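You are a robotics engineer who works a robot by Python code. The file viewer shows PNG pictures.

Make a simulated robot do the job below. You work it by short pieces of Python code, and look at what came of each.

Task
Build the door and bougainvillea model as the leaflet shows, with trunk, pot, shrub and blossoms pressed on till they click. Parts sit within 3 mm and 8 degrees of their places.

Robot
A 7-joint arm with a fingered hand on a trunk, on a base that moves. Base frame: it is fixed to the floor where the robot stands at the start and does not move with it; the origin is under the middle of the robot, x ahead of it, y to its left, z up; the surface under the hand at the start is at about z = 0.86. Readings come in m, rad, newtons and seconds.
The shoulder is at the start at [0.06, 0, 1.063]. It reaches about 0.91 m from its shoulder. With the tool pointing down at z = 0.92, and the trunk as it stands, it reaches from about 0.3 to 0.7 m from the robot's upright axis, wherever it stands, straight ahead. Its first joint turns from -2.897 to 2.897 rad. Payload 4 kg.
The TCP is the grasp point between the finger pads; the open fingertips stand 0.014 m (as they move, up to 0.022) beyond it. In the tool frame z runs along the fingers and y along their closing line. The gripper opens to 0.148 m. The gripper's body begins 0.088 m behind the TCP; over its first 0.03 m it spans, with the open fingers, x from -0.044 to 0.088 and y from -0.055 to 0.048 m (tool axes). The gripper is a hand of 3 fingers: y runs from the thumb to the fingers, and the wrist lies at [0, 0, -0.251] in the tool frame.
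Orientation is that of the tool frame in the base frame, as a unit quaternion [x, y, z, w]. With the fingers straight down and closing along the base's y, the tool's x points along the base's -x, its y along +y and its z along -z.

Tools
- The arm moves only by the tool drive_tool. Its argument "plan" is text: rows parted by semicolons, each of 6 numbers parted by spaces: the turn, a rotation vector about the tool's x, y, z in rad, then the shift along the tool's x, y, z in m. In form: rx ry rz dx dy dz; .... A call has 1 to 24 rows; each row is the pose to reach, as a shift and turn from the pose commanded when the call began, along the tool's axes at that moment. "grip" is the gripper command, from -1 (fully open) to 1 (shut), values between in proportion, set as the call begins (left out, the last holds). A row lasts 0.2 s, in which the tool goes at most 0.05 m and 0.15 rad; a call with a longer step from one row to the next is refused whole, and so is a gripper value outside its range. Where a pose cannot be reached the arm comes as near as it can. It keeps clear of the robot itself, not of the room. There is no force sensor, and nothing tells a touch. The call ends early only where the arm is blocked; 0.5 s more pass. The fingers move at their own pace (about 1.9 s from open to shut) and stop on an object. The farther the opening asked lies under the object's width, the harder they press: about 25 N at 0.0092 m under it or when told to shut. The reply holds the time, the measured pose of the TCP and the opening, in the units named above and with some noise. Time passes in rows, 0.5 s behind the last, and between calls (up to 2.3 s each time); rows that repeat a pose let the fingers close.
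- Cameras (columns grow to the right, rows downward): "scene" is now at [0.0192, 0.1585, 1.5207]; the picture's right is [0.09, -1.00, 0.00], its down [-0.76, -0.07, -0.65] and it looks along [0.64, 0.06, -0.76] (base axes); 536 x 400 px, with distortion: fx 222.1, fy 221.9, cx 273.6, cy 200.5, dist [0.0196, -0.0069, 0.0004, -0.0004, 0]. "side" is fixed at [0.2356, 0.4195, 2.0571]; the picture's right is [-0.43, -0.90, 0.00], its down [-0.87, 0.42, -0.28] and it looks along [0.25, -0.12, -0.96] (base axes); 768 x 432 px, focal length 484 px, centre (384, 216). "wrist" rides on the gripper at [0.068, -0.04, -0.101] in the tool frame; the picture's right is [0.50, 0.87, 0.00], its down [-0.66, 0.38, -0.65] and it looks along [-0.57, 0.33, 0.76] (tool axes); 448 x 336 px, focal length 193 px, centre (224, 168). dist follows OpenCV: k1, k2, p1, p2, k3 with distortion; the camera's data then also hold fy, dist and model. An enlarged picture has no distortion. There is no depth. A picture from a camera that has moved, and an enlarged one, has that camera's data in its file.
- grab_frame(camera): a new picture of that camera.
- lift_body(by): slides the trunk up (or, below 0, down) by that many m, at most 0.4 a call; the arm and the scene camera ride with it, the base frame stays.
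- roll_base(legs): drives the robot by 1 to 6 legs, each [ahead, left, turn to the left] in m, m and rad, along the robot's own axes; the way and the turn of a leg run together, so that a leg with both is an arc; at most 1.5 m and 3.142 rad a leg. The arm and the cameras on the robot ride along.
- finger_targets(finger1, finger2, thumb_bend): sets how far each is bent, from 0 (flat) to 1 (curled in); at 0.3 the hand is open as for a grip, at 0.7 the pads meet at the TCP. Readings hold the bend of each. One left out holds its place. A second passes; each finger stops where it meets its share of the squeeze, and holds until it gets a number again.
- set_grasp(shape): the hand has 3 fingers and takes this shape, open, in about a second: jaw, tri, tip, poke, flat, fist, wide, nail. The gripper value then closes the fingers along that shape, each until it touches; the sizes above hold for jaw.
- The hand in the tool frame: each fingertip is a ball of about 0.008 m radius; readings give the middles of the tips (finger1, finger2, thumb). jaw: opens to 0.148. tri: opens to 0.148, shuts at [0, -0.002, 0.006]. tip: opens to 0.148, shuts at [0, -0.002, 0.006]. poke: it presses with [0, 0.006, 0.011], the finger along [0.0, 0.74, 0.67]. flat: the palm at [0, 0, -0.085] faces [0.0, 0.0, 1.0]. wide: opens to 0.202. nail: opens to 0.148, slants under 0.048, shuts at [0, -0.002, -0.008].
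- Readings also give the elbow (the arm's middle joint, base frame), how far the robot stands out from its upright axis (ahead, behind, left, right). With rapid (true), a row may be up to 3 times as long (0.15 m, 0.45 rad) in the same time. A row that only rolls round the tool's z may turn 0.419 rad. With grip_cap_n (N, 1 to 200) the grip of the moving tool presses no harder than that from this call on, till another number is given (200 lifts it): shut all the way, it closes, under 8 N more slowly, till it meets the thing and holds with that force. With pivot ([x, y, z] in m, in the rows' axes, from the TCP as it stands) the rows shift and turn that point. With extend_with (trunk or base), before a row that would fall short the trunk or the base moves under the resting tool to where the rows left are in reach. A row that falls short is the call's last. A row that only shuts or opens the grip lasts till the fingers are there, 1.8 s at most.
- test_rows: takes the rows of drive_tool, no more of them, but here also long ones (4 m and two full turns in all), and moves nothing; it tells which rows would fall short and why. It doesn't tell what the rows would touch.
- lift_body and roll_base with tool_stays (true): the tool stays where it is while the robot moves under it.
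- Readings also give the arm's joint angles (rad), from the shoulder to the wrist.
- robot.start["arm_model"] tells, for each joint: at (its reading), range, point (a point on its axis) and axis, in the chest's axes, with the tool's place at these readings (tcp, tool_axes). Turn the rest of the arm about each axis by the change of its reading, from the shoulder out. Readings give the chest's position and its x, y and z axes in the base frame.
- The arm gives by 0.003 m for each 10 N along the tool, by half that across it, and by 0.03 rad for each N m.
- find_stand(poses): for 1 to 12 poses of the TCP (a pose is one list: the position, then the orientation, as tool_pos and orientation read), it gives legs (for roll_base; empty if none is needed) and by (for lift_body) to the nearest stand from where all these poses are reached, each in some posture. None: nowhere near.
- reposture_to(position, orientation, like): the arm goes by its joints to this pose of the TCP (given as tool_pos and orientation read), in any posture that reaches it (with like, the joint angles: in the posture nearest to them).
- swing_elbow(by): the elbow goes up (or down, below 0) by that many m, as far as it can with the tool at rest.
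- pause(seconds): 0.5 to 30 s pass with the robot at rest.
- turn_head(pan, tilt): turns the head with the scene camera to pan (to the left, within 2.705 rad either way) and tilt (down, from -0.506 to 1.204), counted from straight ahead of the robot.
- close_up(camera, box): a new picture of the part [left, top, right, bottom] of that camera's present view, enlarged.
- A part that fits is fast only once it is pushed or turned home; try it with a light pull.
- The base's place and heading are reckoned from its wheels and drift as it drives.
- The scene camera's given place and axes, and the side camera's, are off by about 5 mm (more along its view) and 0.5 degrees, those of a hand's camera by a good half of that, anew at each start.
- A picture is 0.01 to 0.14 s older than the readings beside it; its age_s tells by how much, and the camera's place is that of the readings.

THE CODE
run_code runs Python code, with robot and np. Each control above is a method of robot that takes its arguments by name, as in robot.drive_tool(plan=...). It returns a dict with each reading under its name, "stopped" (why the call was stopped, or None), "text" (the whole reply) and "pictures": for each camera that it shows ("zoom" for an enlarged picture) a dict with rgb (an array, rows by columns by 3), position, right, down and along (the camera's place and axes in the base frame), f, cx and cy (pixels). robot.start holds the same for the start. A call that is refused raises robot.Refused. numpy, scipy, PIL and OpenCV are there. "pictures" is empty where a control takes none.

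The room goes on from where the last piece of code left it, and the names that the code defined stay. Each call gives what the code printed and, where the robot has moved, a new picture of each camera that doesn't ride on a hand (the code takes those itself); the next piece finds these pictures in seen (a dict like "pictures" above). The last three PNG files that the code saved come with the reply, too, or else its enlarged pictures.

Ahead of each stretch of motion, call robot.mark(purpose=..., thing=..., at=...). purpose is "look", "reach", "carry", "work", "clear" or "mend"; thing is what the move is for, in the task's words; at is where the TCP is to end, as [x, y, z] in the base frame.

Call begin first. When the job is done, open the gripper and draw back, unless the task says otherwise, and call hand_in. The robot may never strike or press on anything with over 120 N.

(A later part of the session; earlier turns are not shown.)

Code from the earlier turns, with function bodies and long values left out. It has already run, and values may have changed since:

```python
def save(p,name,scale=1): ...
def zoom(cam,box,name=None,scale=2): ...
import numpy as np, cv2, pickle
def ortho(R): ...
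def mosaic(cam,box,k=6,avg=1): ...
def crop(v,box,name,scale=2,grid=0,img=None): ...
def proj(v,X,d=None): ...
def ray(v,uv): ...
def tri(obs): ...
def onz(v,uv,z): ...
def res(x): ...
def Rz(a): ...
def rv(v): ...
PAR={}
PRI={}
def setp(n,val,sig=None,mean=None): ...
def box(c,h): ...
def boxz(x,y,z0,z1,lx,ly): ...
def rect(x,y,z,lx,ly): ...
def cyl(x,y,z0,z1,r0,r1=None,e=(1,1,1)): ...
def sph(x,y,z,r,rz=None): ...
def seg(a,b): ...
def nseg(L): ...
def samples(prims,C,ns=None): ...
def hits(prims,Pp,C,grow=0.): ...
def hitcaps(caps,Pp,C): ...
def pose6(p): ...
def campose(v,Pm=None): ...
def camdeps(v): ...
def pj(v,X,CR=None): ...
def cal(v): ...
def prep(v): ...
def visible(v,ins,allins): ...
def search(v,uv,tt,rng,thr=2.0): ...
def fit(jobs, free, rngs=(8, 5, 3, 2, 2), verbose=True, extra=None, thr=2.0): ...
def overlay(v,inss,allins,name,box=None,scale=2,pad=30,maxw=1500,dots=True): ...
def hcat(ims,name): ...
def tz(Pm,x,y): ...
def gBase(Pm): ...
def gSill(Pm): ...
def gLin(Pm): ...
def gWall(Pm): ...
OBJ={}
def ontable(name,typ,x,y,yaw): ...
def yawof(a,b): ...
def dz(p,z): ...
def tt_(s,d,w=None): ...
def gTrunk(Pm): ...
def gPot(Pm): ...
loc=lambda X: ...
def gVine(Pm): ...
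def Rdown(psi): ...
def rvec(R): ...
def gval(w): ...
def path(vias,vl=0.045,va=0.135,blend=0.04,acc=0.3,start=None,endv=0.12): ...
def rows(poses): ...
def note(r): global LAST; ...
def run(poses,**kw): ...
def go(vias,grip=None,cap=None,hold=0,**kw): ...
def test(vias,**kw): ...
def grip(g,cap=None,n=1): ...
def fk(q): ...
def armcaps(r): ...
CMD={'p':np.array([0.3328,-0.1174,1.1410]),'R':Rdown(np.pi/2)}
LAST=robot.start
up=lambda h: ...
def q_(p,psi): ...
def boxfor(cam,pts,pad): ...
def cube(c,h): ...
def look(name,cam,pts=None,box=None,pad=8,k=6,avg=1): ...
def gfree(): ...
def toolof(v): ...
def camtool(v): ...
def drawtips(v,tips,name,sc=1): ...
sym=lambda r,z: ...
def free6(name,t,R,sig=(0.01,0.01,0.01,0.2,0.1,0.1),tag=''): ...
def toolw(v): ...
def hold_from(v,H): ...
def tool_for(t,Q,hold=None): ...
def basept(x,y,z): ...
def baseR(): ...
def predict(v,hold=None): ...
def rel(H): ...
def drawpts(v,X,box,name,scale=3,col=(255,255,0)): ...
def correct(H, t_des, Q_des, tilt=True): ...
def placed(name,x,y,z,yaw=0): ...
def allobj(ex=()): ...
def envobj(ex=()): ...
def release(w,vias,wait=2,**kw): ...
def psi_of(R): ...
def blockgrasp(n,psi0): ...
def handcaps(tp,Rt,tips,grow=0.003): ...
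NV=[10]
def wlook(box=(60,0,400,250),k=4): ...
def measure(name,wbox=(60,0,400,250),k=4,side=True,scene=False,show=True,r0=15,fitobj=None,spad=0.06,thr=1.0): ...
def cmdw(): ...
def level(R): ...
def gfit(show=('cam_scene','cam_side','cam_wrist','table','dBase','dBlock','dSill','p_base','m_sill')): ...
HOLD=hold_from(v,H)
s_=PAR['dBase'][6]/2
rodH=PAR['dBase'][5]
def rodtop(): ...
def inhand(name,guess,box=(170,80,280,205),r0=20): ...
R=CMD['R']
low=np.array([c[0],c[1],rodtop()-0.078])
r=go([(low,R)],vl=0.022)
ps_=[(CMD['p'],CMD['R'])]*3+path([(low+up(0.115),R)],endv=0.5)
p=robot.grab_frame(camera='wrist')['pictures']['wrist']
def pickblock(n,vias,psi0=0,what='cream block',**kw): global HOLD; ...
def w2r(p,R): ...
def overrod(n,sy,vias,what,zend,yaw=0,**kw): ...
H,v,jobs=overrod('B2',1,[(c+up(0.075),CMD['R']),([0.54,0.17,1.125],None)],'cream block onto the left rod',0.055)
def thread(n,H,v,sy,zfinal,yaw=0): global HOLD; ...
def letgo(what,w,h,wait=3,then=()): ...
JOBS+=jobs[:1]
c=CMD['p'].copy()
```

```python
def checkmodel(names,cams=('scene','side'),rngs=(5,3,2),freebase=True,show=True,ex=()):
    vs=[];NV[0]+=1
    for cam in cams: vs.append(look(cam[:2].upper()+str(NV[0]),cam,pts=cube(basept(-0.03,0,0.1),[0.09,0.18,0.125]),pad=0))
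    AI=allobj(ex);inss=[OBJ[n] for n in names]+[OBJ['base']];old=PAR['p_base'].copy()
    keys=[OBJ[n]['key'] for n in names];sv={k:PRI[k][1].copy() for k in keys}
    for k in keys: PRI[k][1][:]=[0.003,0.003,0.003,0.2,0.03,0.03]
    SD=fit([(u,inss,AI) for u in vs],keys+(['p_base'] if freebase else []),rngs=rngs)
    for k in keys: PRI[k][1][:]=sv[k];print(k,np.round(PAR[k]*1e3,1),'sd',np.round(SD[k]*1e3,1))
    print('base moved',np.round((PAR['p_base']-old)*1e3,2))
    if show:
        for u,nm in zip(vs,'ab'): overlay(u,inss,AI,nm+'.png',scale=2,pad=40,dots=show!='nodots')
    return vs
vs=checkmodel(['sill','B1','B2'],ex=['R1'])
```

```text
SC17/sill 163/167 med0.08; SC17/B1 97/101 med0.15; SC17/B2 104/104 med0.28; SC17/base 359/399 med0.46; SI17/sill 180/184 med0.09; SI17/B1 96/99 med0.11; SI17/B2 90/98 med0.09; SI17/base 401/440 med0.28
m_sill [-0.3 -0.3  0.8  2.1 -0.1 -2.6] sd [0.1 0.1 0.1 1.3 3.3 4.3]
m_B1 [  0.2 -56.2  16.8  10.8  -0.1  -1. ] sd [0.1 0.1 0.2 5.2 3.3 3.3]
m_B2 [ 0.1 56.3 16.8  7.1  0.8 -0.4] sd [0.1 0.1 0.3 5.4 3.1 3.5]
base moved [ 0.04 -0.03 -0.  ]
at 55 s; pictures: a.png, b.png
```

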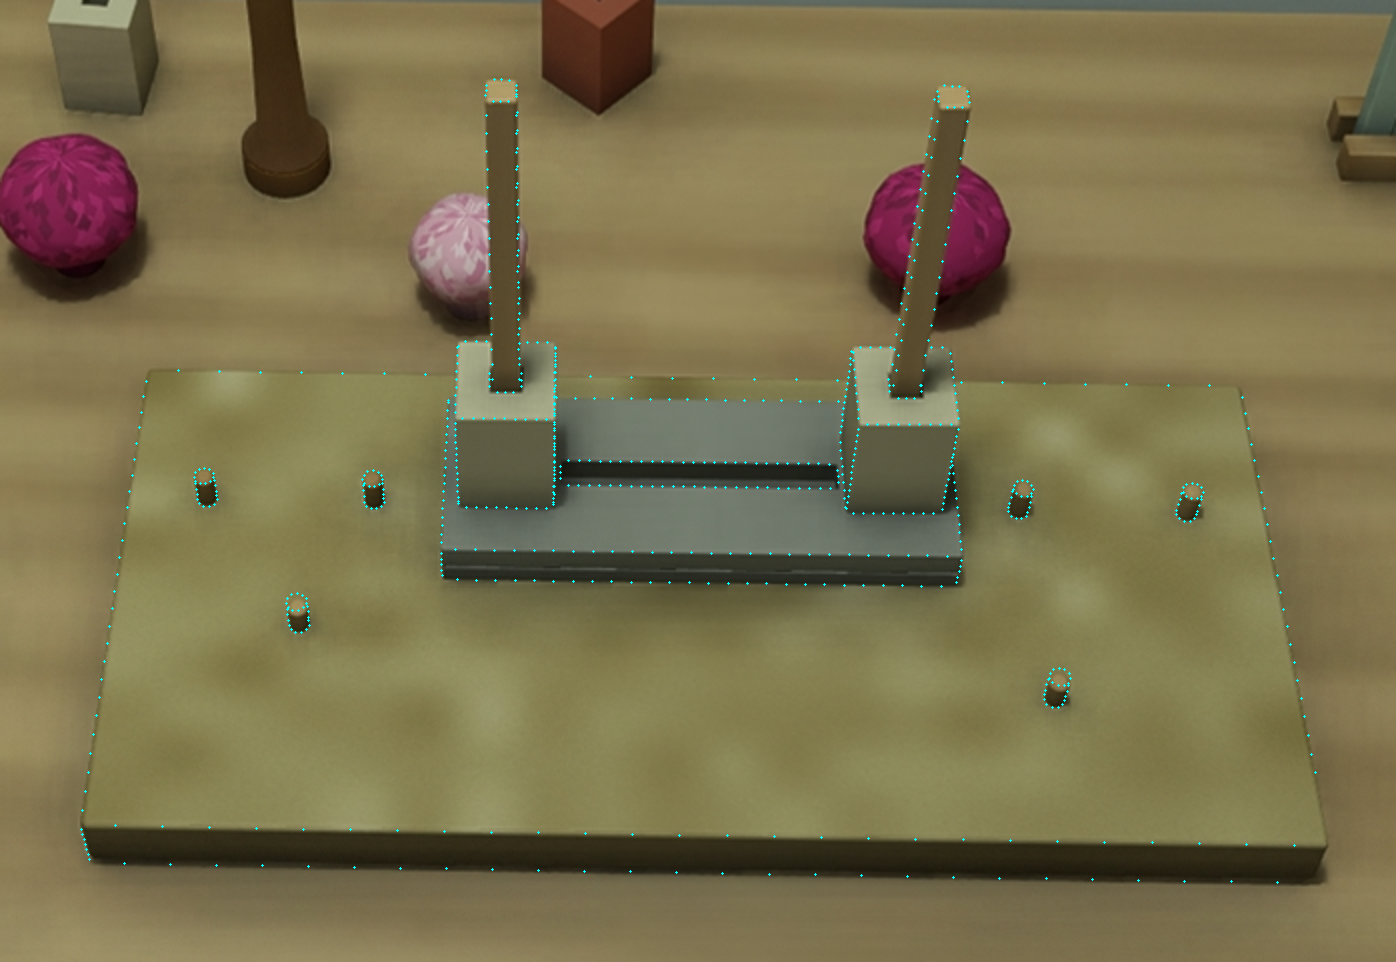

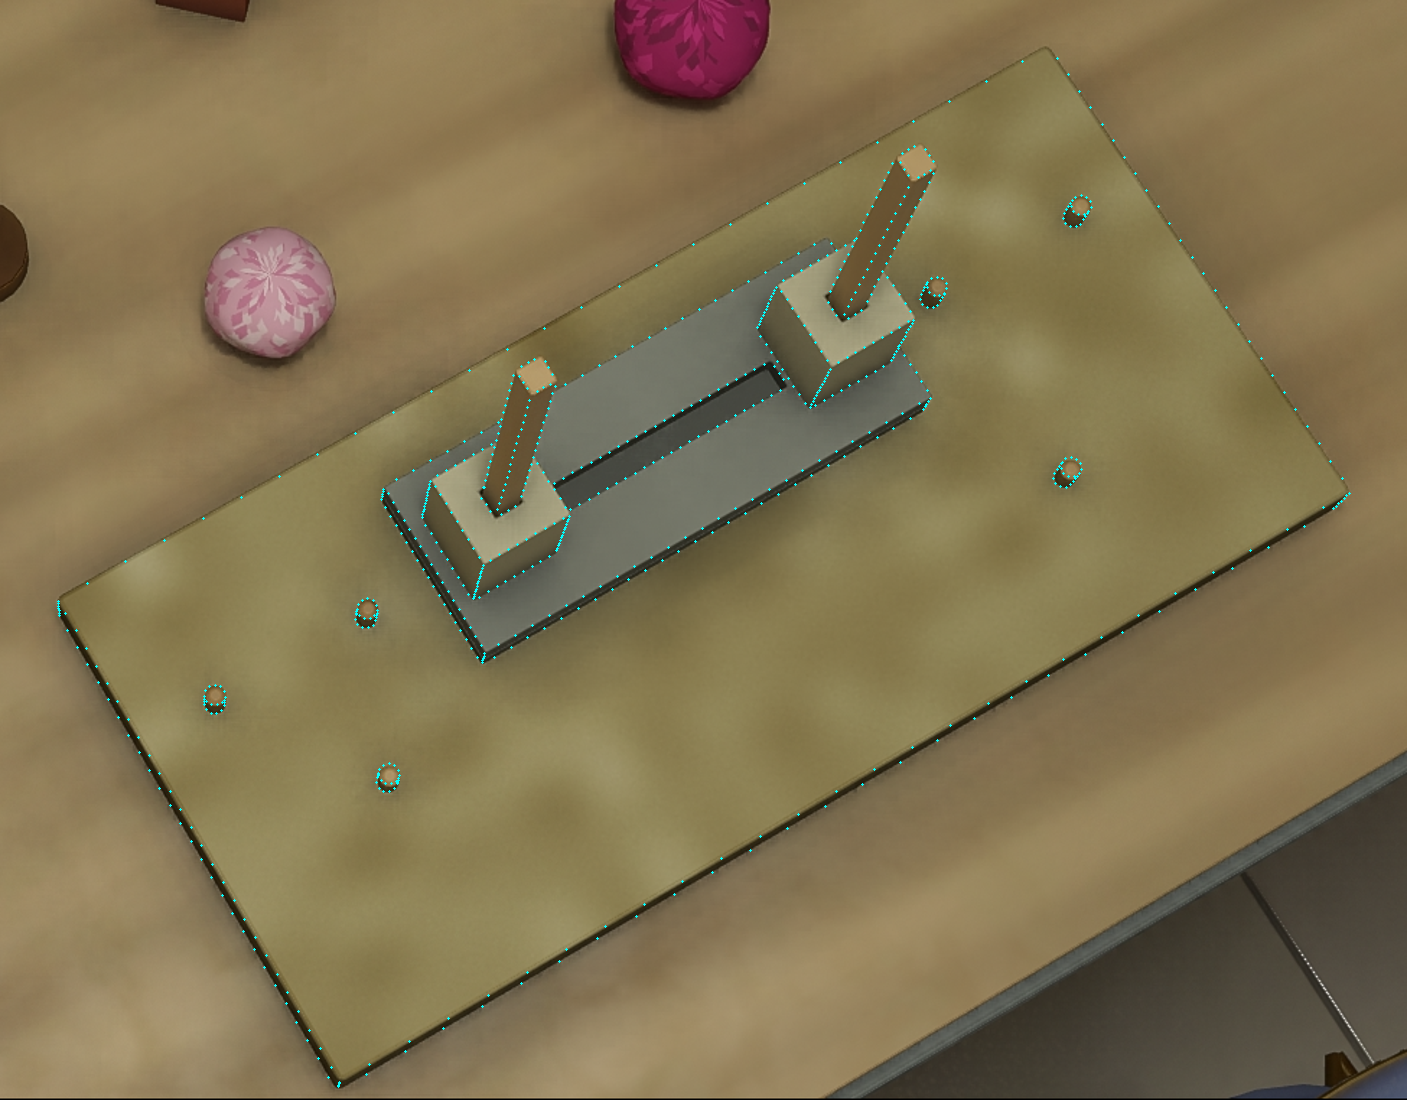

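```python
c=CMD['p'].copy()
H,v,jobs=overrod('R1',-1,[(c+up(0.085),CMD['R']),([0.48,0.02,1.125],None)],'red block onto the right rod',0.0598,yaw=np.pi/2)
```

```text
t 57.8 pos [0.4757 0.0992 1.1074] err mm [-2.   1.2 -1. ] mrad [ 1.8  6.1 -0. ] w 0.0274 r [21.1 23.6 18.3] tz [5.4 4.9 4.5] stop None
[[0.018, 0.011, 0.0054], [-0.0198, 0.0129, 0.0049], [0.0, -0.0183, 0.0045]]
W18/base 195/245 med0.44; W18/sill 168/177 med0.17; W18/B1 95/98 med0.39; W18/B2 85/99 med0.17; W18/R2 31/32 med0.15; W18/B3 81/81 med0.18; W18/d1 24/24 med0.13; W18/w1 37/38 med0.15; W18/trunk 113/126 med0.15; W18/pot 15/17 med0.36; W18/vine 110/111 med0.14; W18/R1 71/73 med0.18
own [-1.02  0.08  0.1  -1.09  1.55 -0.57] sd [0.08 0.05 0.11] | rel [ -0.99 -53.6  182.1 ] [  -4.1    1.9 1578.1] sd [0.14 0.12 0.24 4.48 2.55 2.75]
hold [-1.02  1.38 37.98] tool-cmd [-1.41  0.75 -1.06]
at 58 s; pictures: scene, side, a.png
```

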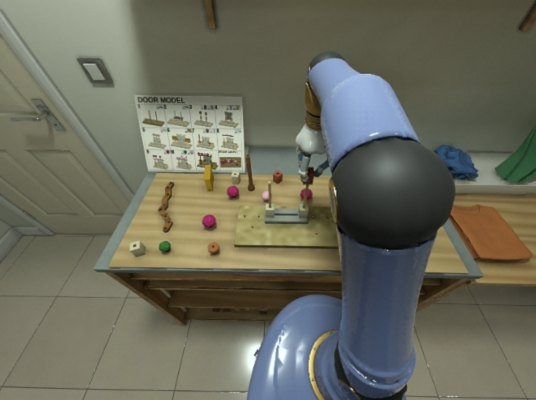

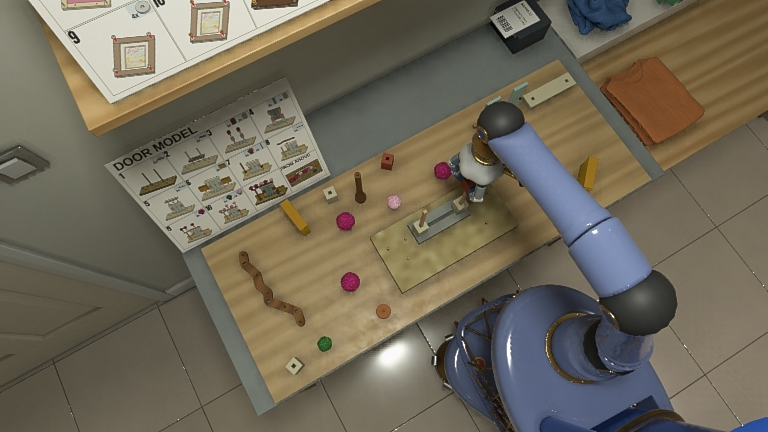

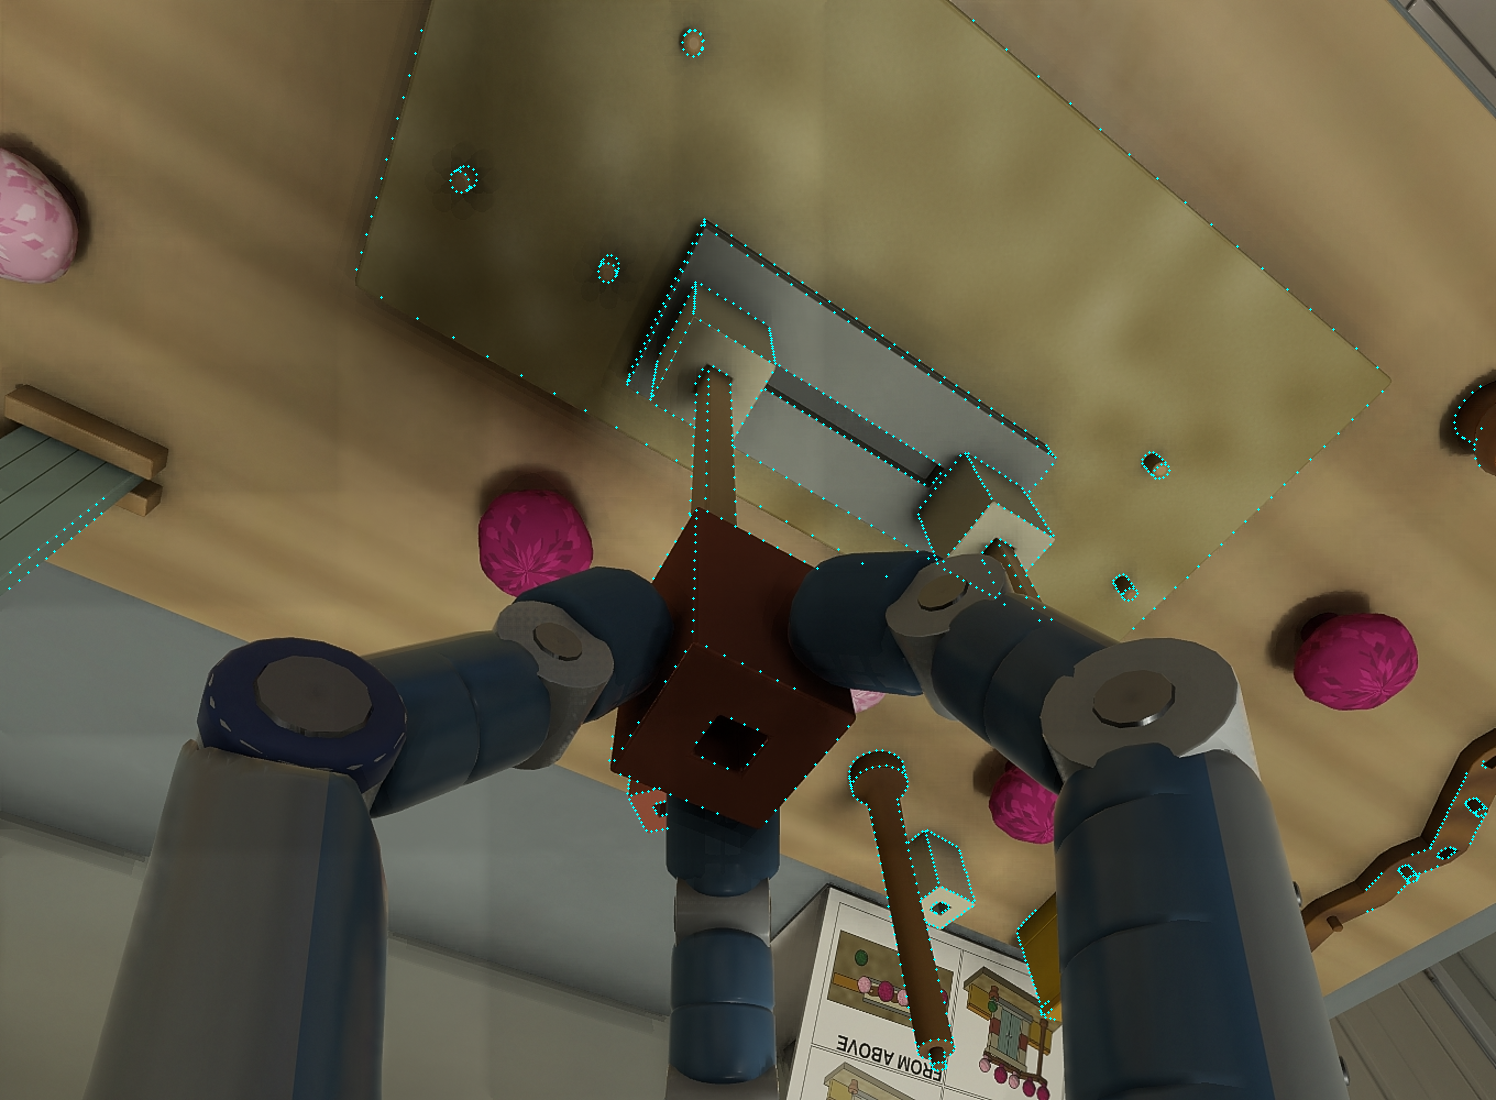

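```python
u=look('SCx','scene',pts=cube(H['pose'](PAR)[0]+up(0.01),0.045),pad=0,avg=3)
AI=allobj(['R1'])+[H];before=PAR[H['key']].copy()
SD=fit([(u,[H],AI)]+jobs[:1],[H['key'],v['own']],rngs=(3,2,2),thr=1.0);print(rel(H),SD[H['key']]*1e3)
hcat([overlay(u,[H,OBJ['base']],AI,None,box=[0,0,u['rgb'].shape[1],u['rgb'].shape[0]],scale=2.5)],'a.png')
```

```text
W18/base 195/245 med0.44; W18/sill 168/177 med0.16; W18/B1 95/98 med0.39; W18/B2 85/99 med0.17; W18/R2 31/32 med0.15; W18/B3 81/81 med0.18; W18/d1 24/24 med0.13; W18/w1 37/38 med0.15; W18/trunk 113/126 med0.15; W18/pot 15/17 med0.36; W18/vine 110/111 med0.14; W18/R1 71/73 med0.19
(array([ -0.99, -53.6 , 182.1 ]), array([  -4.1,    1.9, 1578.2])) [0.143  0.1225 0.2443 4.4722 2.5524 2.7526]
at 58 s; pictures: a.png
```

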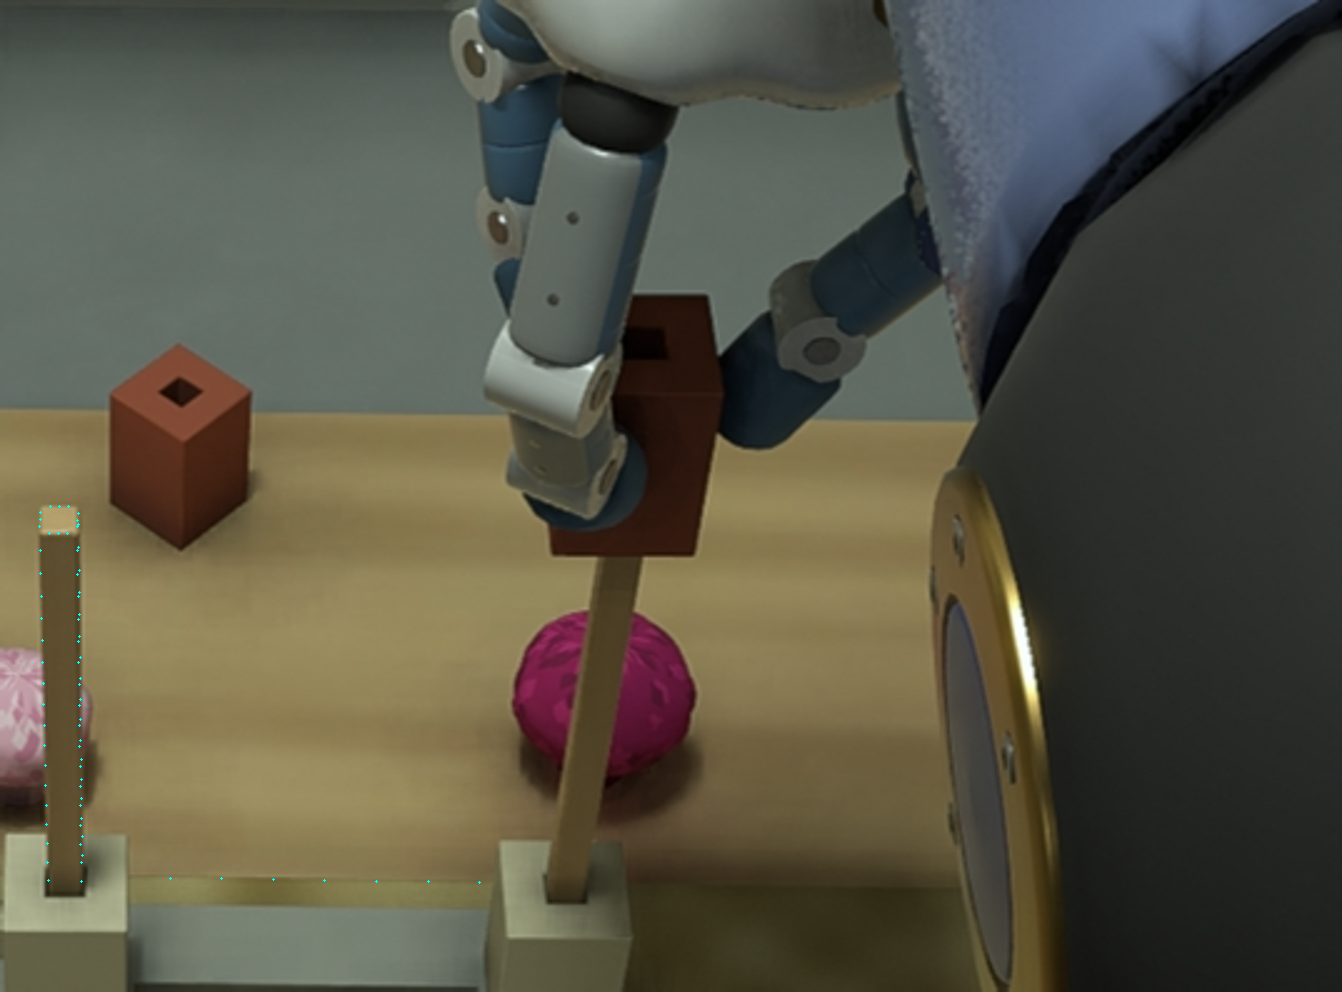

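```python
def armcaps(r):
    p,R,pts=fk(r['joint angles']);c=np.array(r['chest position']);A=np.array(r['chest axes']).T;w=[c+A@x for x in pts]
    return [(w[1],w[3],0.048),(w[3],w[5],0.045)]
def slook(pts,avg=2,cam='scene'):
    NV[0]+=1;u=look(cam[:2].upper()+str(NV[0]),cam,pts=pts,pad=0,avg=avg)
    if cam=='scene':
        u['own']='own_'+u['name'];u['pivot']=u['C'];setp(u['own'],np.zeros(6),[0.0005]*3+[0.001]*3)
    return u
u=slook(cube(basept(0,0,0.12),[0.05,0.15,0.12]))
inss=[H]+[OBJ[n] for n in('base','B1','B2','sill','R2')]
fit([(u,inss[1:],AI)],[u['own']],rngs=(3,2,2));print(PAR[u['own']]*1e3)
SD=fit([(u,inss,AI)]+jobs[:1],[H['key'],v['own'],u['own']],rngs=(3,2,2),thr=1.0);print(rel(H),SD[H['key']]*1e3)
overlay(u,inss,AI,'a.png',scale=2);
```

```text
SC19/base 244/288 med0.42; SC19/B1 95/101 med0.18; SC19/B2 104/104 med0.32; SC19/sill 166/167 med0.10; SC19/R2 107/108 med0.14
[ 0.304   0.0058  0.0012 -0.0602  0.346   0.0562]
SC19/R1 44/47 med0.19; SC19/base 249/286 med0.40; SC19/B1 95/101 med0.20; SC19/B2 104/104 med0.32; SC19/sill 166/167 med0.10; SC19/R2 107/108 med0.14; W18/base 195/245 med0.46; W18/sill 167/177 med0.16; W18/B1 95/98 med0.37; W18/B2 84/99 med0.15; W18/R2 31/32 med0.15; W18/B3 81/81 med0.18; W18/d1 24/24 med0.12; W18/w1 37/38 med0.15; W18/trunk 113/126 med0.16; W18/pot 14/17 med0.36; W18/vine 110/111 med0.15; W18/R1 68/73 med0.33
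(array([ -0.87, -53.47, 181.76]), array([  -0.7,    7.4, 1580.6])) [0.1308 0.1075 0.1984 4.2841 2.7506 3.391 ]
at 58 s; pictures: a.png
```

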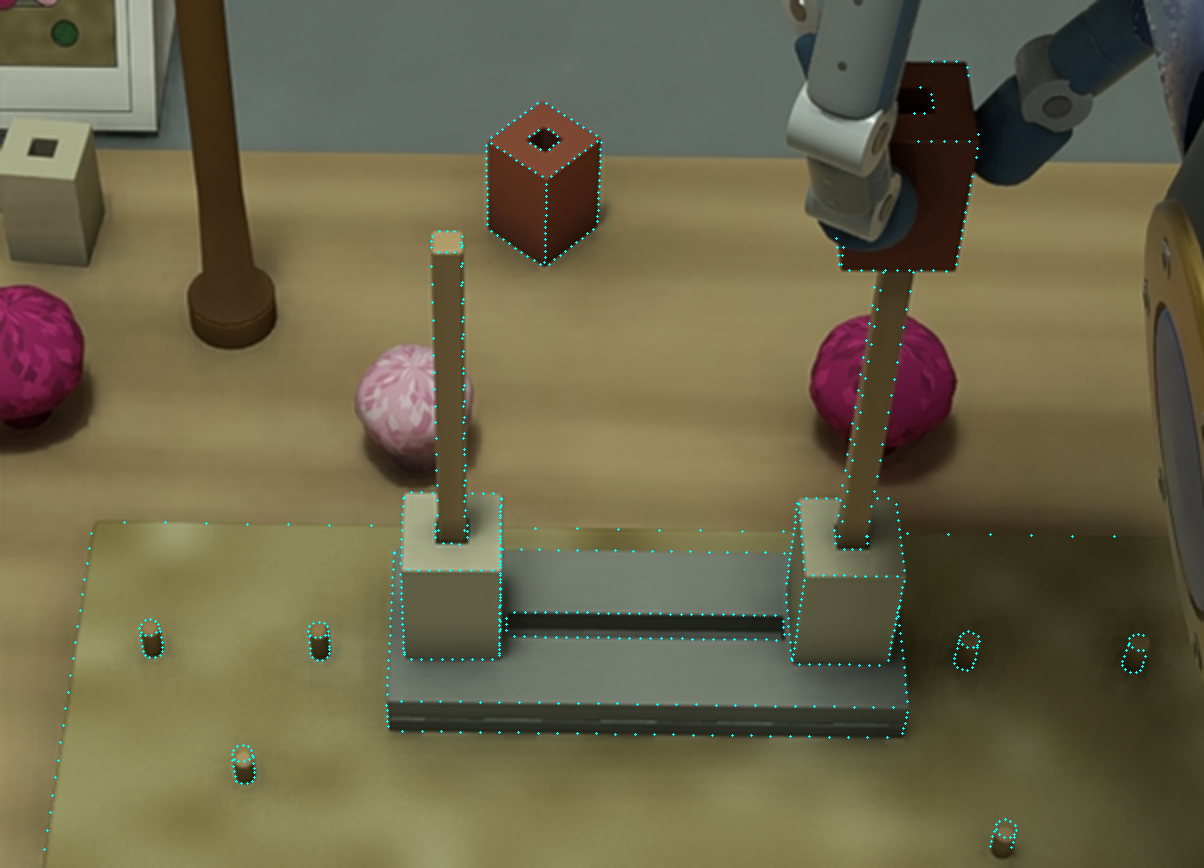

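```python
JOBS+=[(u,inss,AI)]+jobs[:1]
thread('R1',H,v,-1,0.0598,yaw=np.pi/2)
letgo('red block',0.062,0.112)
pickblock('R2',[([0.58,0.15,1.085],Rdown(1.2))],psi0=0.9,what='red block')
c=CMD['p'].copy()
H,v,jobs=overrod('R2',1,[(c+up(0.07),CMD['R']),([0.55,0.19,1.125],Rdown(0.6))],'red block onto the left rod',0.0598)
```

```text
t 59.1 pos [0.4793 0.0959 1.0949] err mm [ 0.8  0.5 -0.5] mrad [-1.3 -2.   1.8] w 0.0278 r [21.1 24.2 17. ] tz [5.4 4.5 5.1] stop None
W20/base 179/211 med0.47; W20/sill 173/179 med0.16; W20/B1 91/97 med0.34; W20/B2 86/99 med0.16; W20/R2 26/26 med0.18; W20/B3 81/81 med0.13; W20/trunk 68/76 med0.17; W20/R1 70/71 med0.17
own [ 0.45  0.11  1.37 -1.13 -0.74 -0.  ] sd [0.09 0.09 0.13] | rel [  0.34 -56.39 169.37] [ -10.2   -1.3 1580.8] sd [0.15 0.13 0.25 4.09 2.67 2.65]
hold [-0.78  1.52 37.91] tool-cmd [-0.75  0.5  -0.91]
t 61.0 pos [0.4796 0.0944 0.9853] err mm [ 1.1 -1.  -1.1] mrad [-1.4  0.   1.8] w 0.0278 r [21.1 23.6 17.2] tz [5.4 5.5 5.3] stop None
[[0.018, 0.011, 0.0054], [-0.0203, 0.0121, 0.0055], [-0.0004, -0.0172, 0.0053]] gap left 0.0004999999999999935
t 64.0 pos [0.4788 0.0958 1.0972] err mm [ 0.3  0.4 -1.2] mrad [-3.2 -4.  -0.2] w 0.0614 r [38.4 39.1 39.1] tz [5.8 5.7 6.1] stop None
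t 66.9 pos [0.6732 0.2009 0.9046] err mm [-0.   0.1 -1.8] mrad [0.6 1.9 0. ] w 0.0614 r [38.4 39.1 39.1] tz [5.8 5.7 6.1] stop None
t 68.9 pos [0.6735 0.2009 0.9043] err mm [ 0.3  0.1 -2.1] mrad [0. 0. 0.] w 0.0281 r [22.5 22.5 18.1] tz [4.9 5.3 5.4] stop None
[[0.0196, 0.0111, 0.0049], [-0.0198, 0.0107, 0.0053], [0.0001, -0.0181, 0.0054]]
W21/R2 67/75 med0.34
hold [-0.39  1.4  37.45] tilt [934.    6.3   6.4]
t 72.0 pos [0.47   0.2092 1.1069] err mm [ 1.6 -1.1 -0.6] mrad [-4.2 -1.5 -0.3] w 0.0265 r [22.7 22.7 17.2] tz [5.1 5.7 4.9] stop None
[[0.0193, 0.0119, 0.0051], [-0.0194, 0.0117, 0.0057], [0.0002, -0.0172, 0.0049]]
W22/base 179/208 med0.43; W22/sill 150/162 med0.23; W22/lintel 103/104 med0.06; W22/B1 18/33 med0.39; W22/B2 92/99 med0.20; W22/B3 65/66 med0.17; W22/d2 9/9 med0.16; W22/trunk 90/98 med0.21; W22/R2 68/73 med0.17
own [ 0.38  0.7   0.03  0.14  0.64 -0.39] sd [0.07 0.06 0.1 ] | rel [  0.35  55.48 182.  ] [  1.8   8.5 -23.5] sd [0.13 0.14 0.26 3.83 3.78 2.7 ]
hold [-0.47  1.94 37.36] tool-cmd [-0.16 -0.69 -0.91]
at 72 s; pictures: scene, side, c.png, a.png
```

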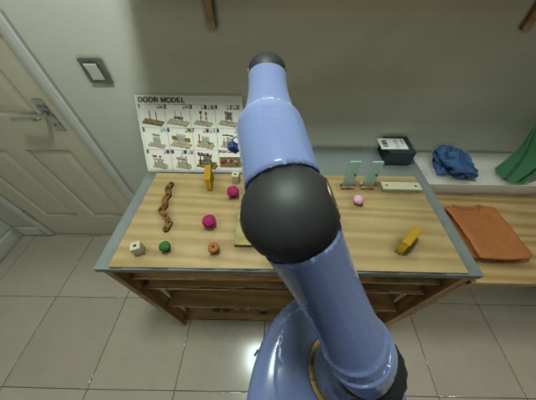

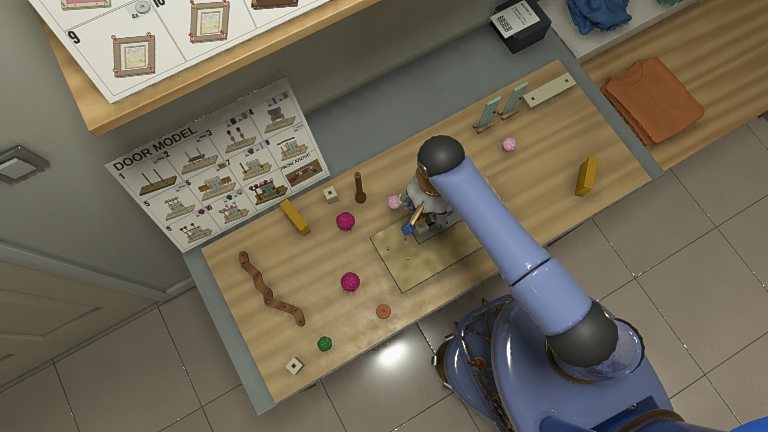

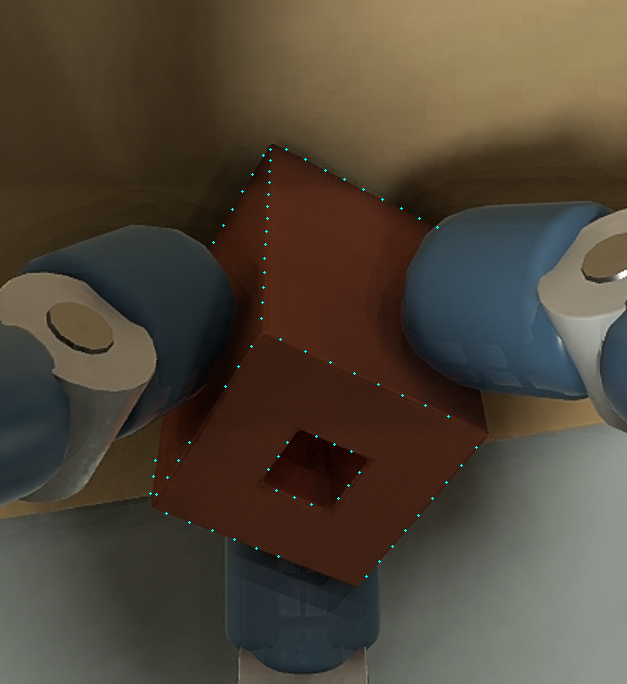

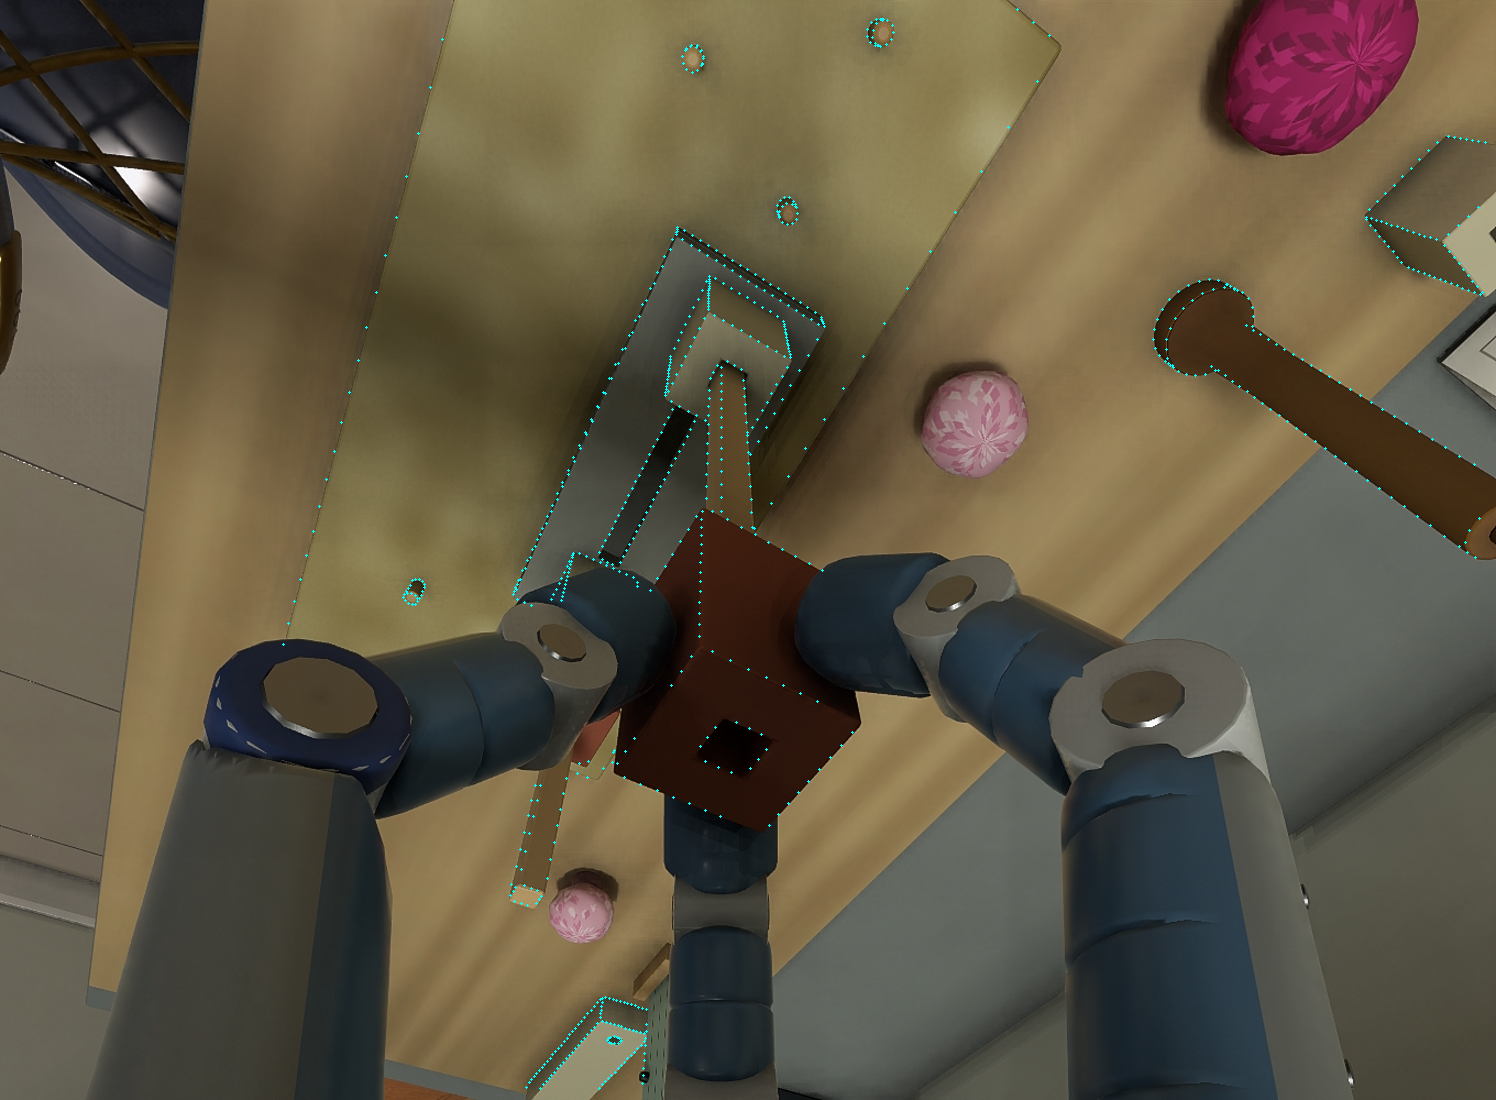

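```python
JOBS+=jobs[:1]
thread('R2',H,v,1,0.0598)
robot.mark(purpose='clear',thing='red block',at=[float(x) for x in CMD['p']+up(0.088)])
grip(gval(0.05))
z0=LAST['chest position'][2]
r=robot.lift_body(by=0.088);dz_=r['chest position'][2]-z0;CMD['p']=CMD['p']+up(0.088);note(r);print(dz_,r['text'])
```

```text
t 73.3 pos [0.4675 0.2121 1.0936] err mm [-0.   1.2 -0.7] mrad [-1.3 -2.8 -1.1] w 0.0273 r [22.7 22.7 17.2] tz [5.1 5.7 4.9] stop None
W23/base 175/209 med0.39; W23/sill 148/158 med0.18; W23/B1 13/20 med0.42; W23/R1 10/10 med0.98; W23/B2 91/99 med0.30; W23/trunk 31/32 med0.16; W23/R2 71/74 med0.13
own [-0.43  0.04 -0.56  0.26  1.16  1.15] sd [0.11 0.16 0.12] | rel [ -0.13  56.56 168.64] [-11.2   5.7   1.5] sd [0.15 0.18 0.25 3.47 3.09 2.53]
hold [-0.72  1.73 37.12] tool-cmd [-0.06 -0.03 -1.32]
t 75.3 pos [0.4681 0.2104 0.9852] err mm [ 0.6 -0.5 -0.8] mrad [-1.3 -2.8 -1.1] w 0.0278 r [22.7 22.7 17.2] tz [5.1 5.7 4.9] stop None
[[0.0193, 0.0119, 0.0051], [-0.0194, 0.0117, 0.0057], [0.0002, -0.0172, 0.0049]] gap left 0.0004999999999999935
t 76.6 pos [0.468  0.2107 0.9852] err mm [ 0.5 -0.2 -0.8] mrad [-1.3 -2.8 -1.1] w 0.0521 r [33.8 33.5 32.9] tz [6.7 5.8 5. ] stop None
t 78.2 pos [0.4697 0.2105 1.0719] err mm [ 2.2 -0.4 -2.1] mrad [-1.5  0.  -1.1] w 0.0518 r [33.8 32.8 32.9] tz [6.7 5.2 5. ] stop None
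0.08740000000000014 t: 78.2
tool_pos: [0.4697, 0.2105, 1.0719]
orientation: [0.679, 0.734, 0.002, 0.004]
width: 0.0518
shape: jaw
bend: [0.57, 0.57, 0.56]
fingertips: [[0.0291, 0.0171, 0.0067], [-0.0289, 0.0156, 0.0052], [-0.0001, -0.0329, 0.005]]
joint angles: [-1.234, 0.588, -1.044, 1.709, 0.543, 1.161, -0.037]
elbow: [0.1568, 0.1826, 1.4205]
trunk travel left (down, up): [-0.586, 0.004]
robot x, y, heading: [-0.0032, -0.0007, 0.003]
stands out: [0.516, 0.285, 0.335, 0.261]
chest position: [0.0004, -0.0, 1.1504]
chest axes: [[1.0, 0.0, 0.0], [0.0, 1.0, -0.0002], [0.0, 0.0002, 1.0]]
head pan, tilt: [0.094, 0.866]
at 78 s; pictures: scene, side, 407_zoom.png, 408_zoom.png, 409_zoom.png
```

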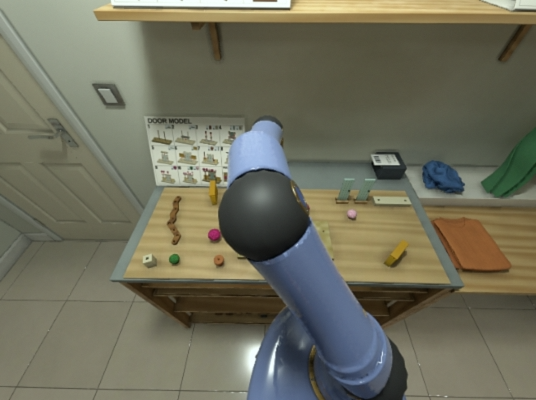

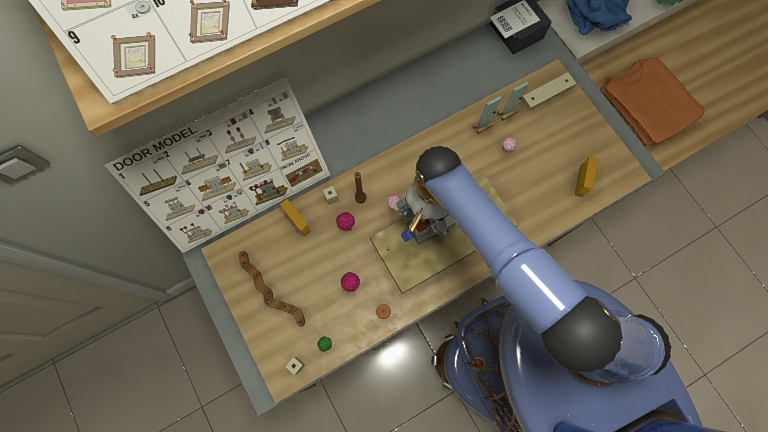

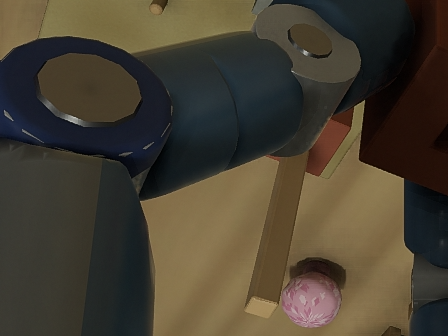

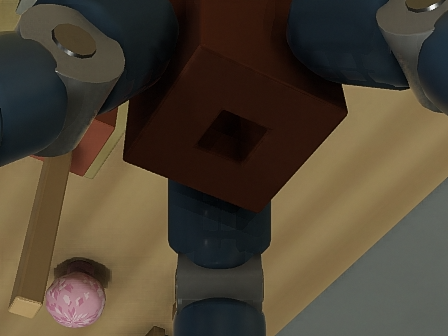

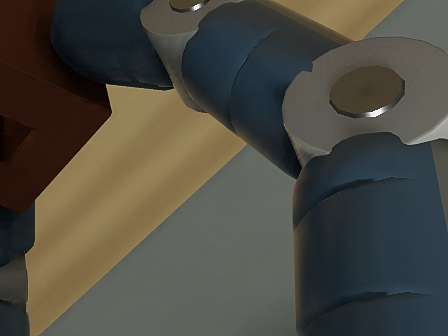

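```python
SD=gfit(show=('cam_scene','cam_side','cam_wrist','table','dBase','dBlock','dSill','dDoor','p_base','p_d1','p_d2','m_sill'))
def doorgrasp(n,flip=0):
    p=PAR['p_'+n];R=Rdown(p[2]+flip)
    return np.array([p[0],p[1],PAR['table'][0]+PAR['dDoor'][2]-0.015+0.006+0.001])+0.003*R[:,1],R
g,Rg=doorgrasp('d1');c=CMD['p'].copy();R=CMD['R']
vs=[(c+up(0.035),R),([0.57,0.06,1.10],Rg),(g+up(0.05),Rg),(g,Rg)]
test(vs)
robot.mark(purpose='reach',thing='door leaf',at=[float(x) for x in g])
go(vs,blend=0.03,vl=0.042,grip=gval(0.052))
v=wlook((100,0,360,230));AI=allobj()
fit([(v,[OBJ['d1'],OBJ['lintel'],OBJ['d2']],AI)],[v['own']],rngs=(10,6,3,2),thr=1.0)
a,b=toolw(v);t,Q=OBJ['d1']['pose'](PAR);print('in tool',b.T@(t+up(PAR['dDoor'][2])-a),PAR[v['own']]*1e3)
overlay(v,[OBJ['d1'],OBJ['lintel'],OBJ['d2']],AI,'a.png',box=[0,0,1040,920],scale=1.2);
```

```text
cam_scene [ 1.9587  1.4685 -7.7219 -5.3263  2.3692  0.4085] [0.8101 1.4034 1.7709 0.3729 0.8808 1.0129]
cam_side [-2.3608 -2.3639  1.1971  1.8831  1.7177 -0.1045] [0.8076 0.8672 2.3376 0.3366 0.4351 1.2715]
cam_wrist [-0.5793 -2.4702 -3.902   4.8963  2.0321 -0.6266] [0.4752 1.3778 1.5986 0.5327 0.9875 1.1038]
table [866.0772   0.       0.    ] [2.0925 6.     6.    ]
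dBase [ 21.5496 109.9707  48.5841 339.4466   7.4796 174.5213 112.0493] [0.1004 0.147  0.087  0.4387 0.0208 0.254  0.1492]
dBlock [27.7193 42.4073  8.9707] [0.0398 0.0713 0.046 ]
dSill [ 55.7311 149.8318  15.409    9.0016  81.4864   9.0525  -0.0093] [0.0825 0.2001 0.0943 0.0281 0.134  0.041  0.0225]
dDoor [  7.055   39.8098 136.1875] [0.0761 0.0864 0.1967]
p_base [474.0534 153.7159  74.5815] [0.4674 0.4617 1.3321]
p_d1 [662.4602 -83.1086  68.2084] [0.4795 0.4808 3.4147]
p_d2 [ 668.331  -162.8671   65.6891] [0.5165 0.5147 3.516 ]
m_sill [-0.227  -0.3285  0.4014  2.0641 -0.3905  1.9232] [0.0509 0.0512 0.1641 0.5769 1.9337 2.4984]
every row is in reach
fingertips at the last pose, as now bent (base frame): [[0.681, -0.052, 0.988], [0.684, -0.11, 0.988], [0.633, -0.085, 0.989]]
t 81.5 pos [ 0.6651 -0.0824  0.994 ] err mm [-0.4  0.5 -0.3] mrad [-1.4 -1.5  3.9] w 0.0535 r [33.8 35.  35.1] tz [6.7 5.9 5.4] stop None
W24/d1 74/92 med0.44; W24/lintel 127/130 med0.14; W24/d2 52/71 med0.46
in tool [-0.0001 -0.0031 -0.0093] [ 0.727   0.359  -0.1617 -0.261  -0.5193  1.4947]
at 81 s; pictures: scene, side, a.png
```

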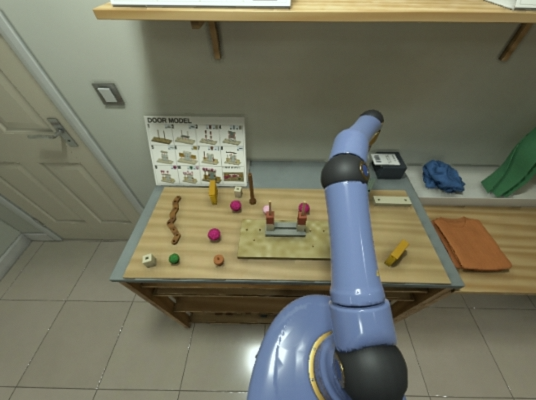

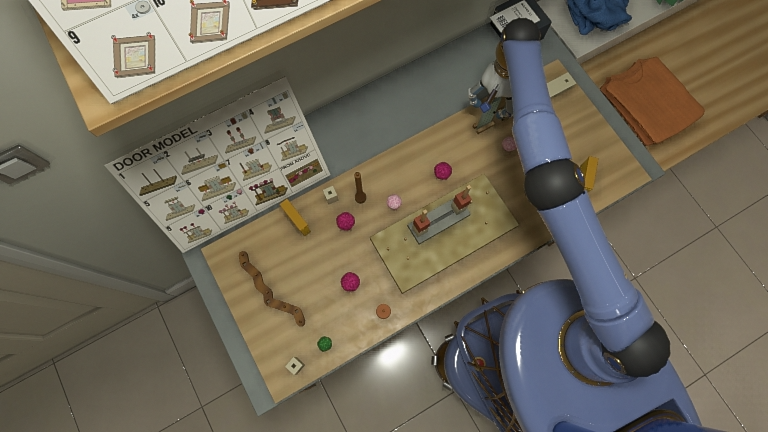

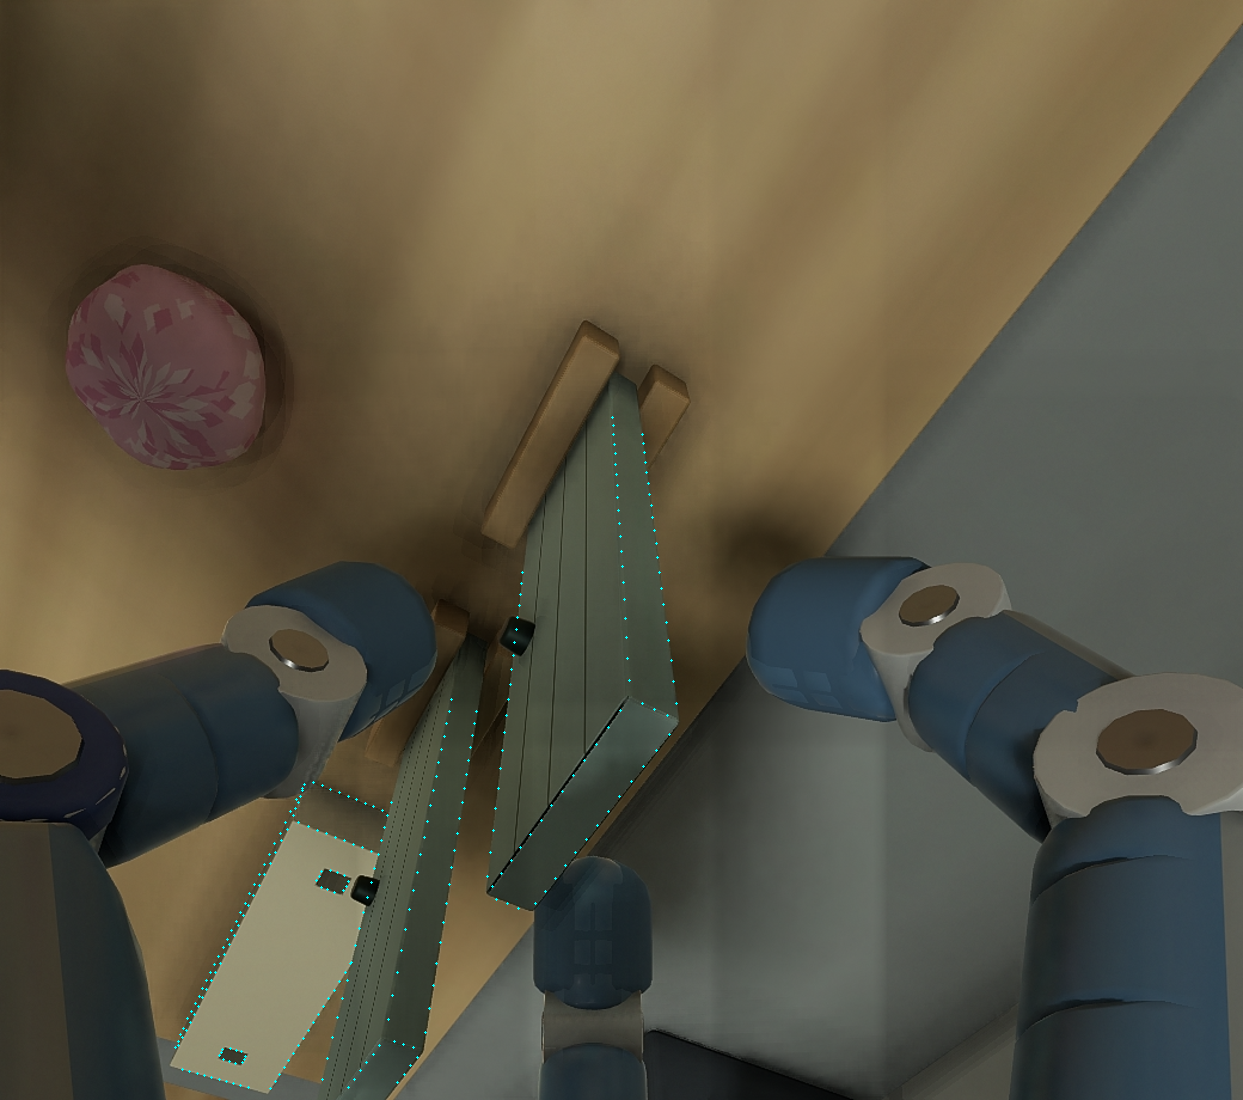

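```python
JOBS+=[(v,[OBJ['d1'],OBJ['lintel'],OBJ['d2']],AI)]
r=grip(1,cap=10);print(r['fingertips'])
def inhand_door(n,guess,lo=0.02):
    v=wlook((180,60,280,205));H=free6(n,*guess,tag='_'+v['name']);AI=allobj([n])+[H];H['filt']=lambda Pp,T,ids:Pp[:,2]>lo
    SD=fit([(v,[H],AI)],[H['key']],rngs=(12,8,5,3,2),thr=1.0)
    ho=hold_from(v,H);print('hold',np.round(ho[0]*1e3,2),'pose',np.round(PAR[H['key']]*1e3,1),'sd',np.round(SD[H['key']]*1e3,2));overlay(v,[H],AI,'a.png',scale=2,pad=100);return ho,v,H
HOLD,v,H=inhand_door('d1',OBJ['d1']['pose'](PAR))
```

```text
t 83.8 pos [ 0.6652 -0.0823  0.9938] err mm [-0.3  0.6 -0.5] mrad [ 0.1 -2.8  3.9] w 0.0064 r [ 9.1 12.  16.1] tz [6.5 7.3 6.8] stop None
[[0.007, 0.0058, 0.0065], [-0.0104, 0.0059, 0.0073], [0.0003, -0.0161, 0.0068]]
W25/d1 40/87 med0.54
hold [  4.21  -7.68 125.11] pose [657.5 -79.2 868.3  99.2  21.1  29.3] sd [0.96 1.33 0.66 9.21 7.32 5.46]
at 84 s; pictures: scene, side, a.png
```

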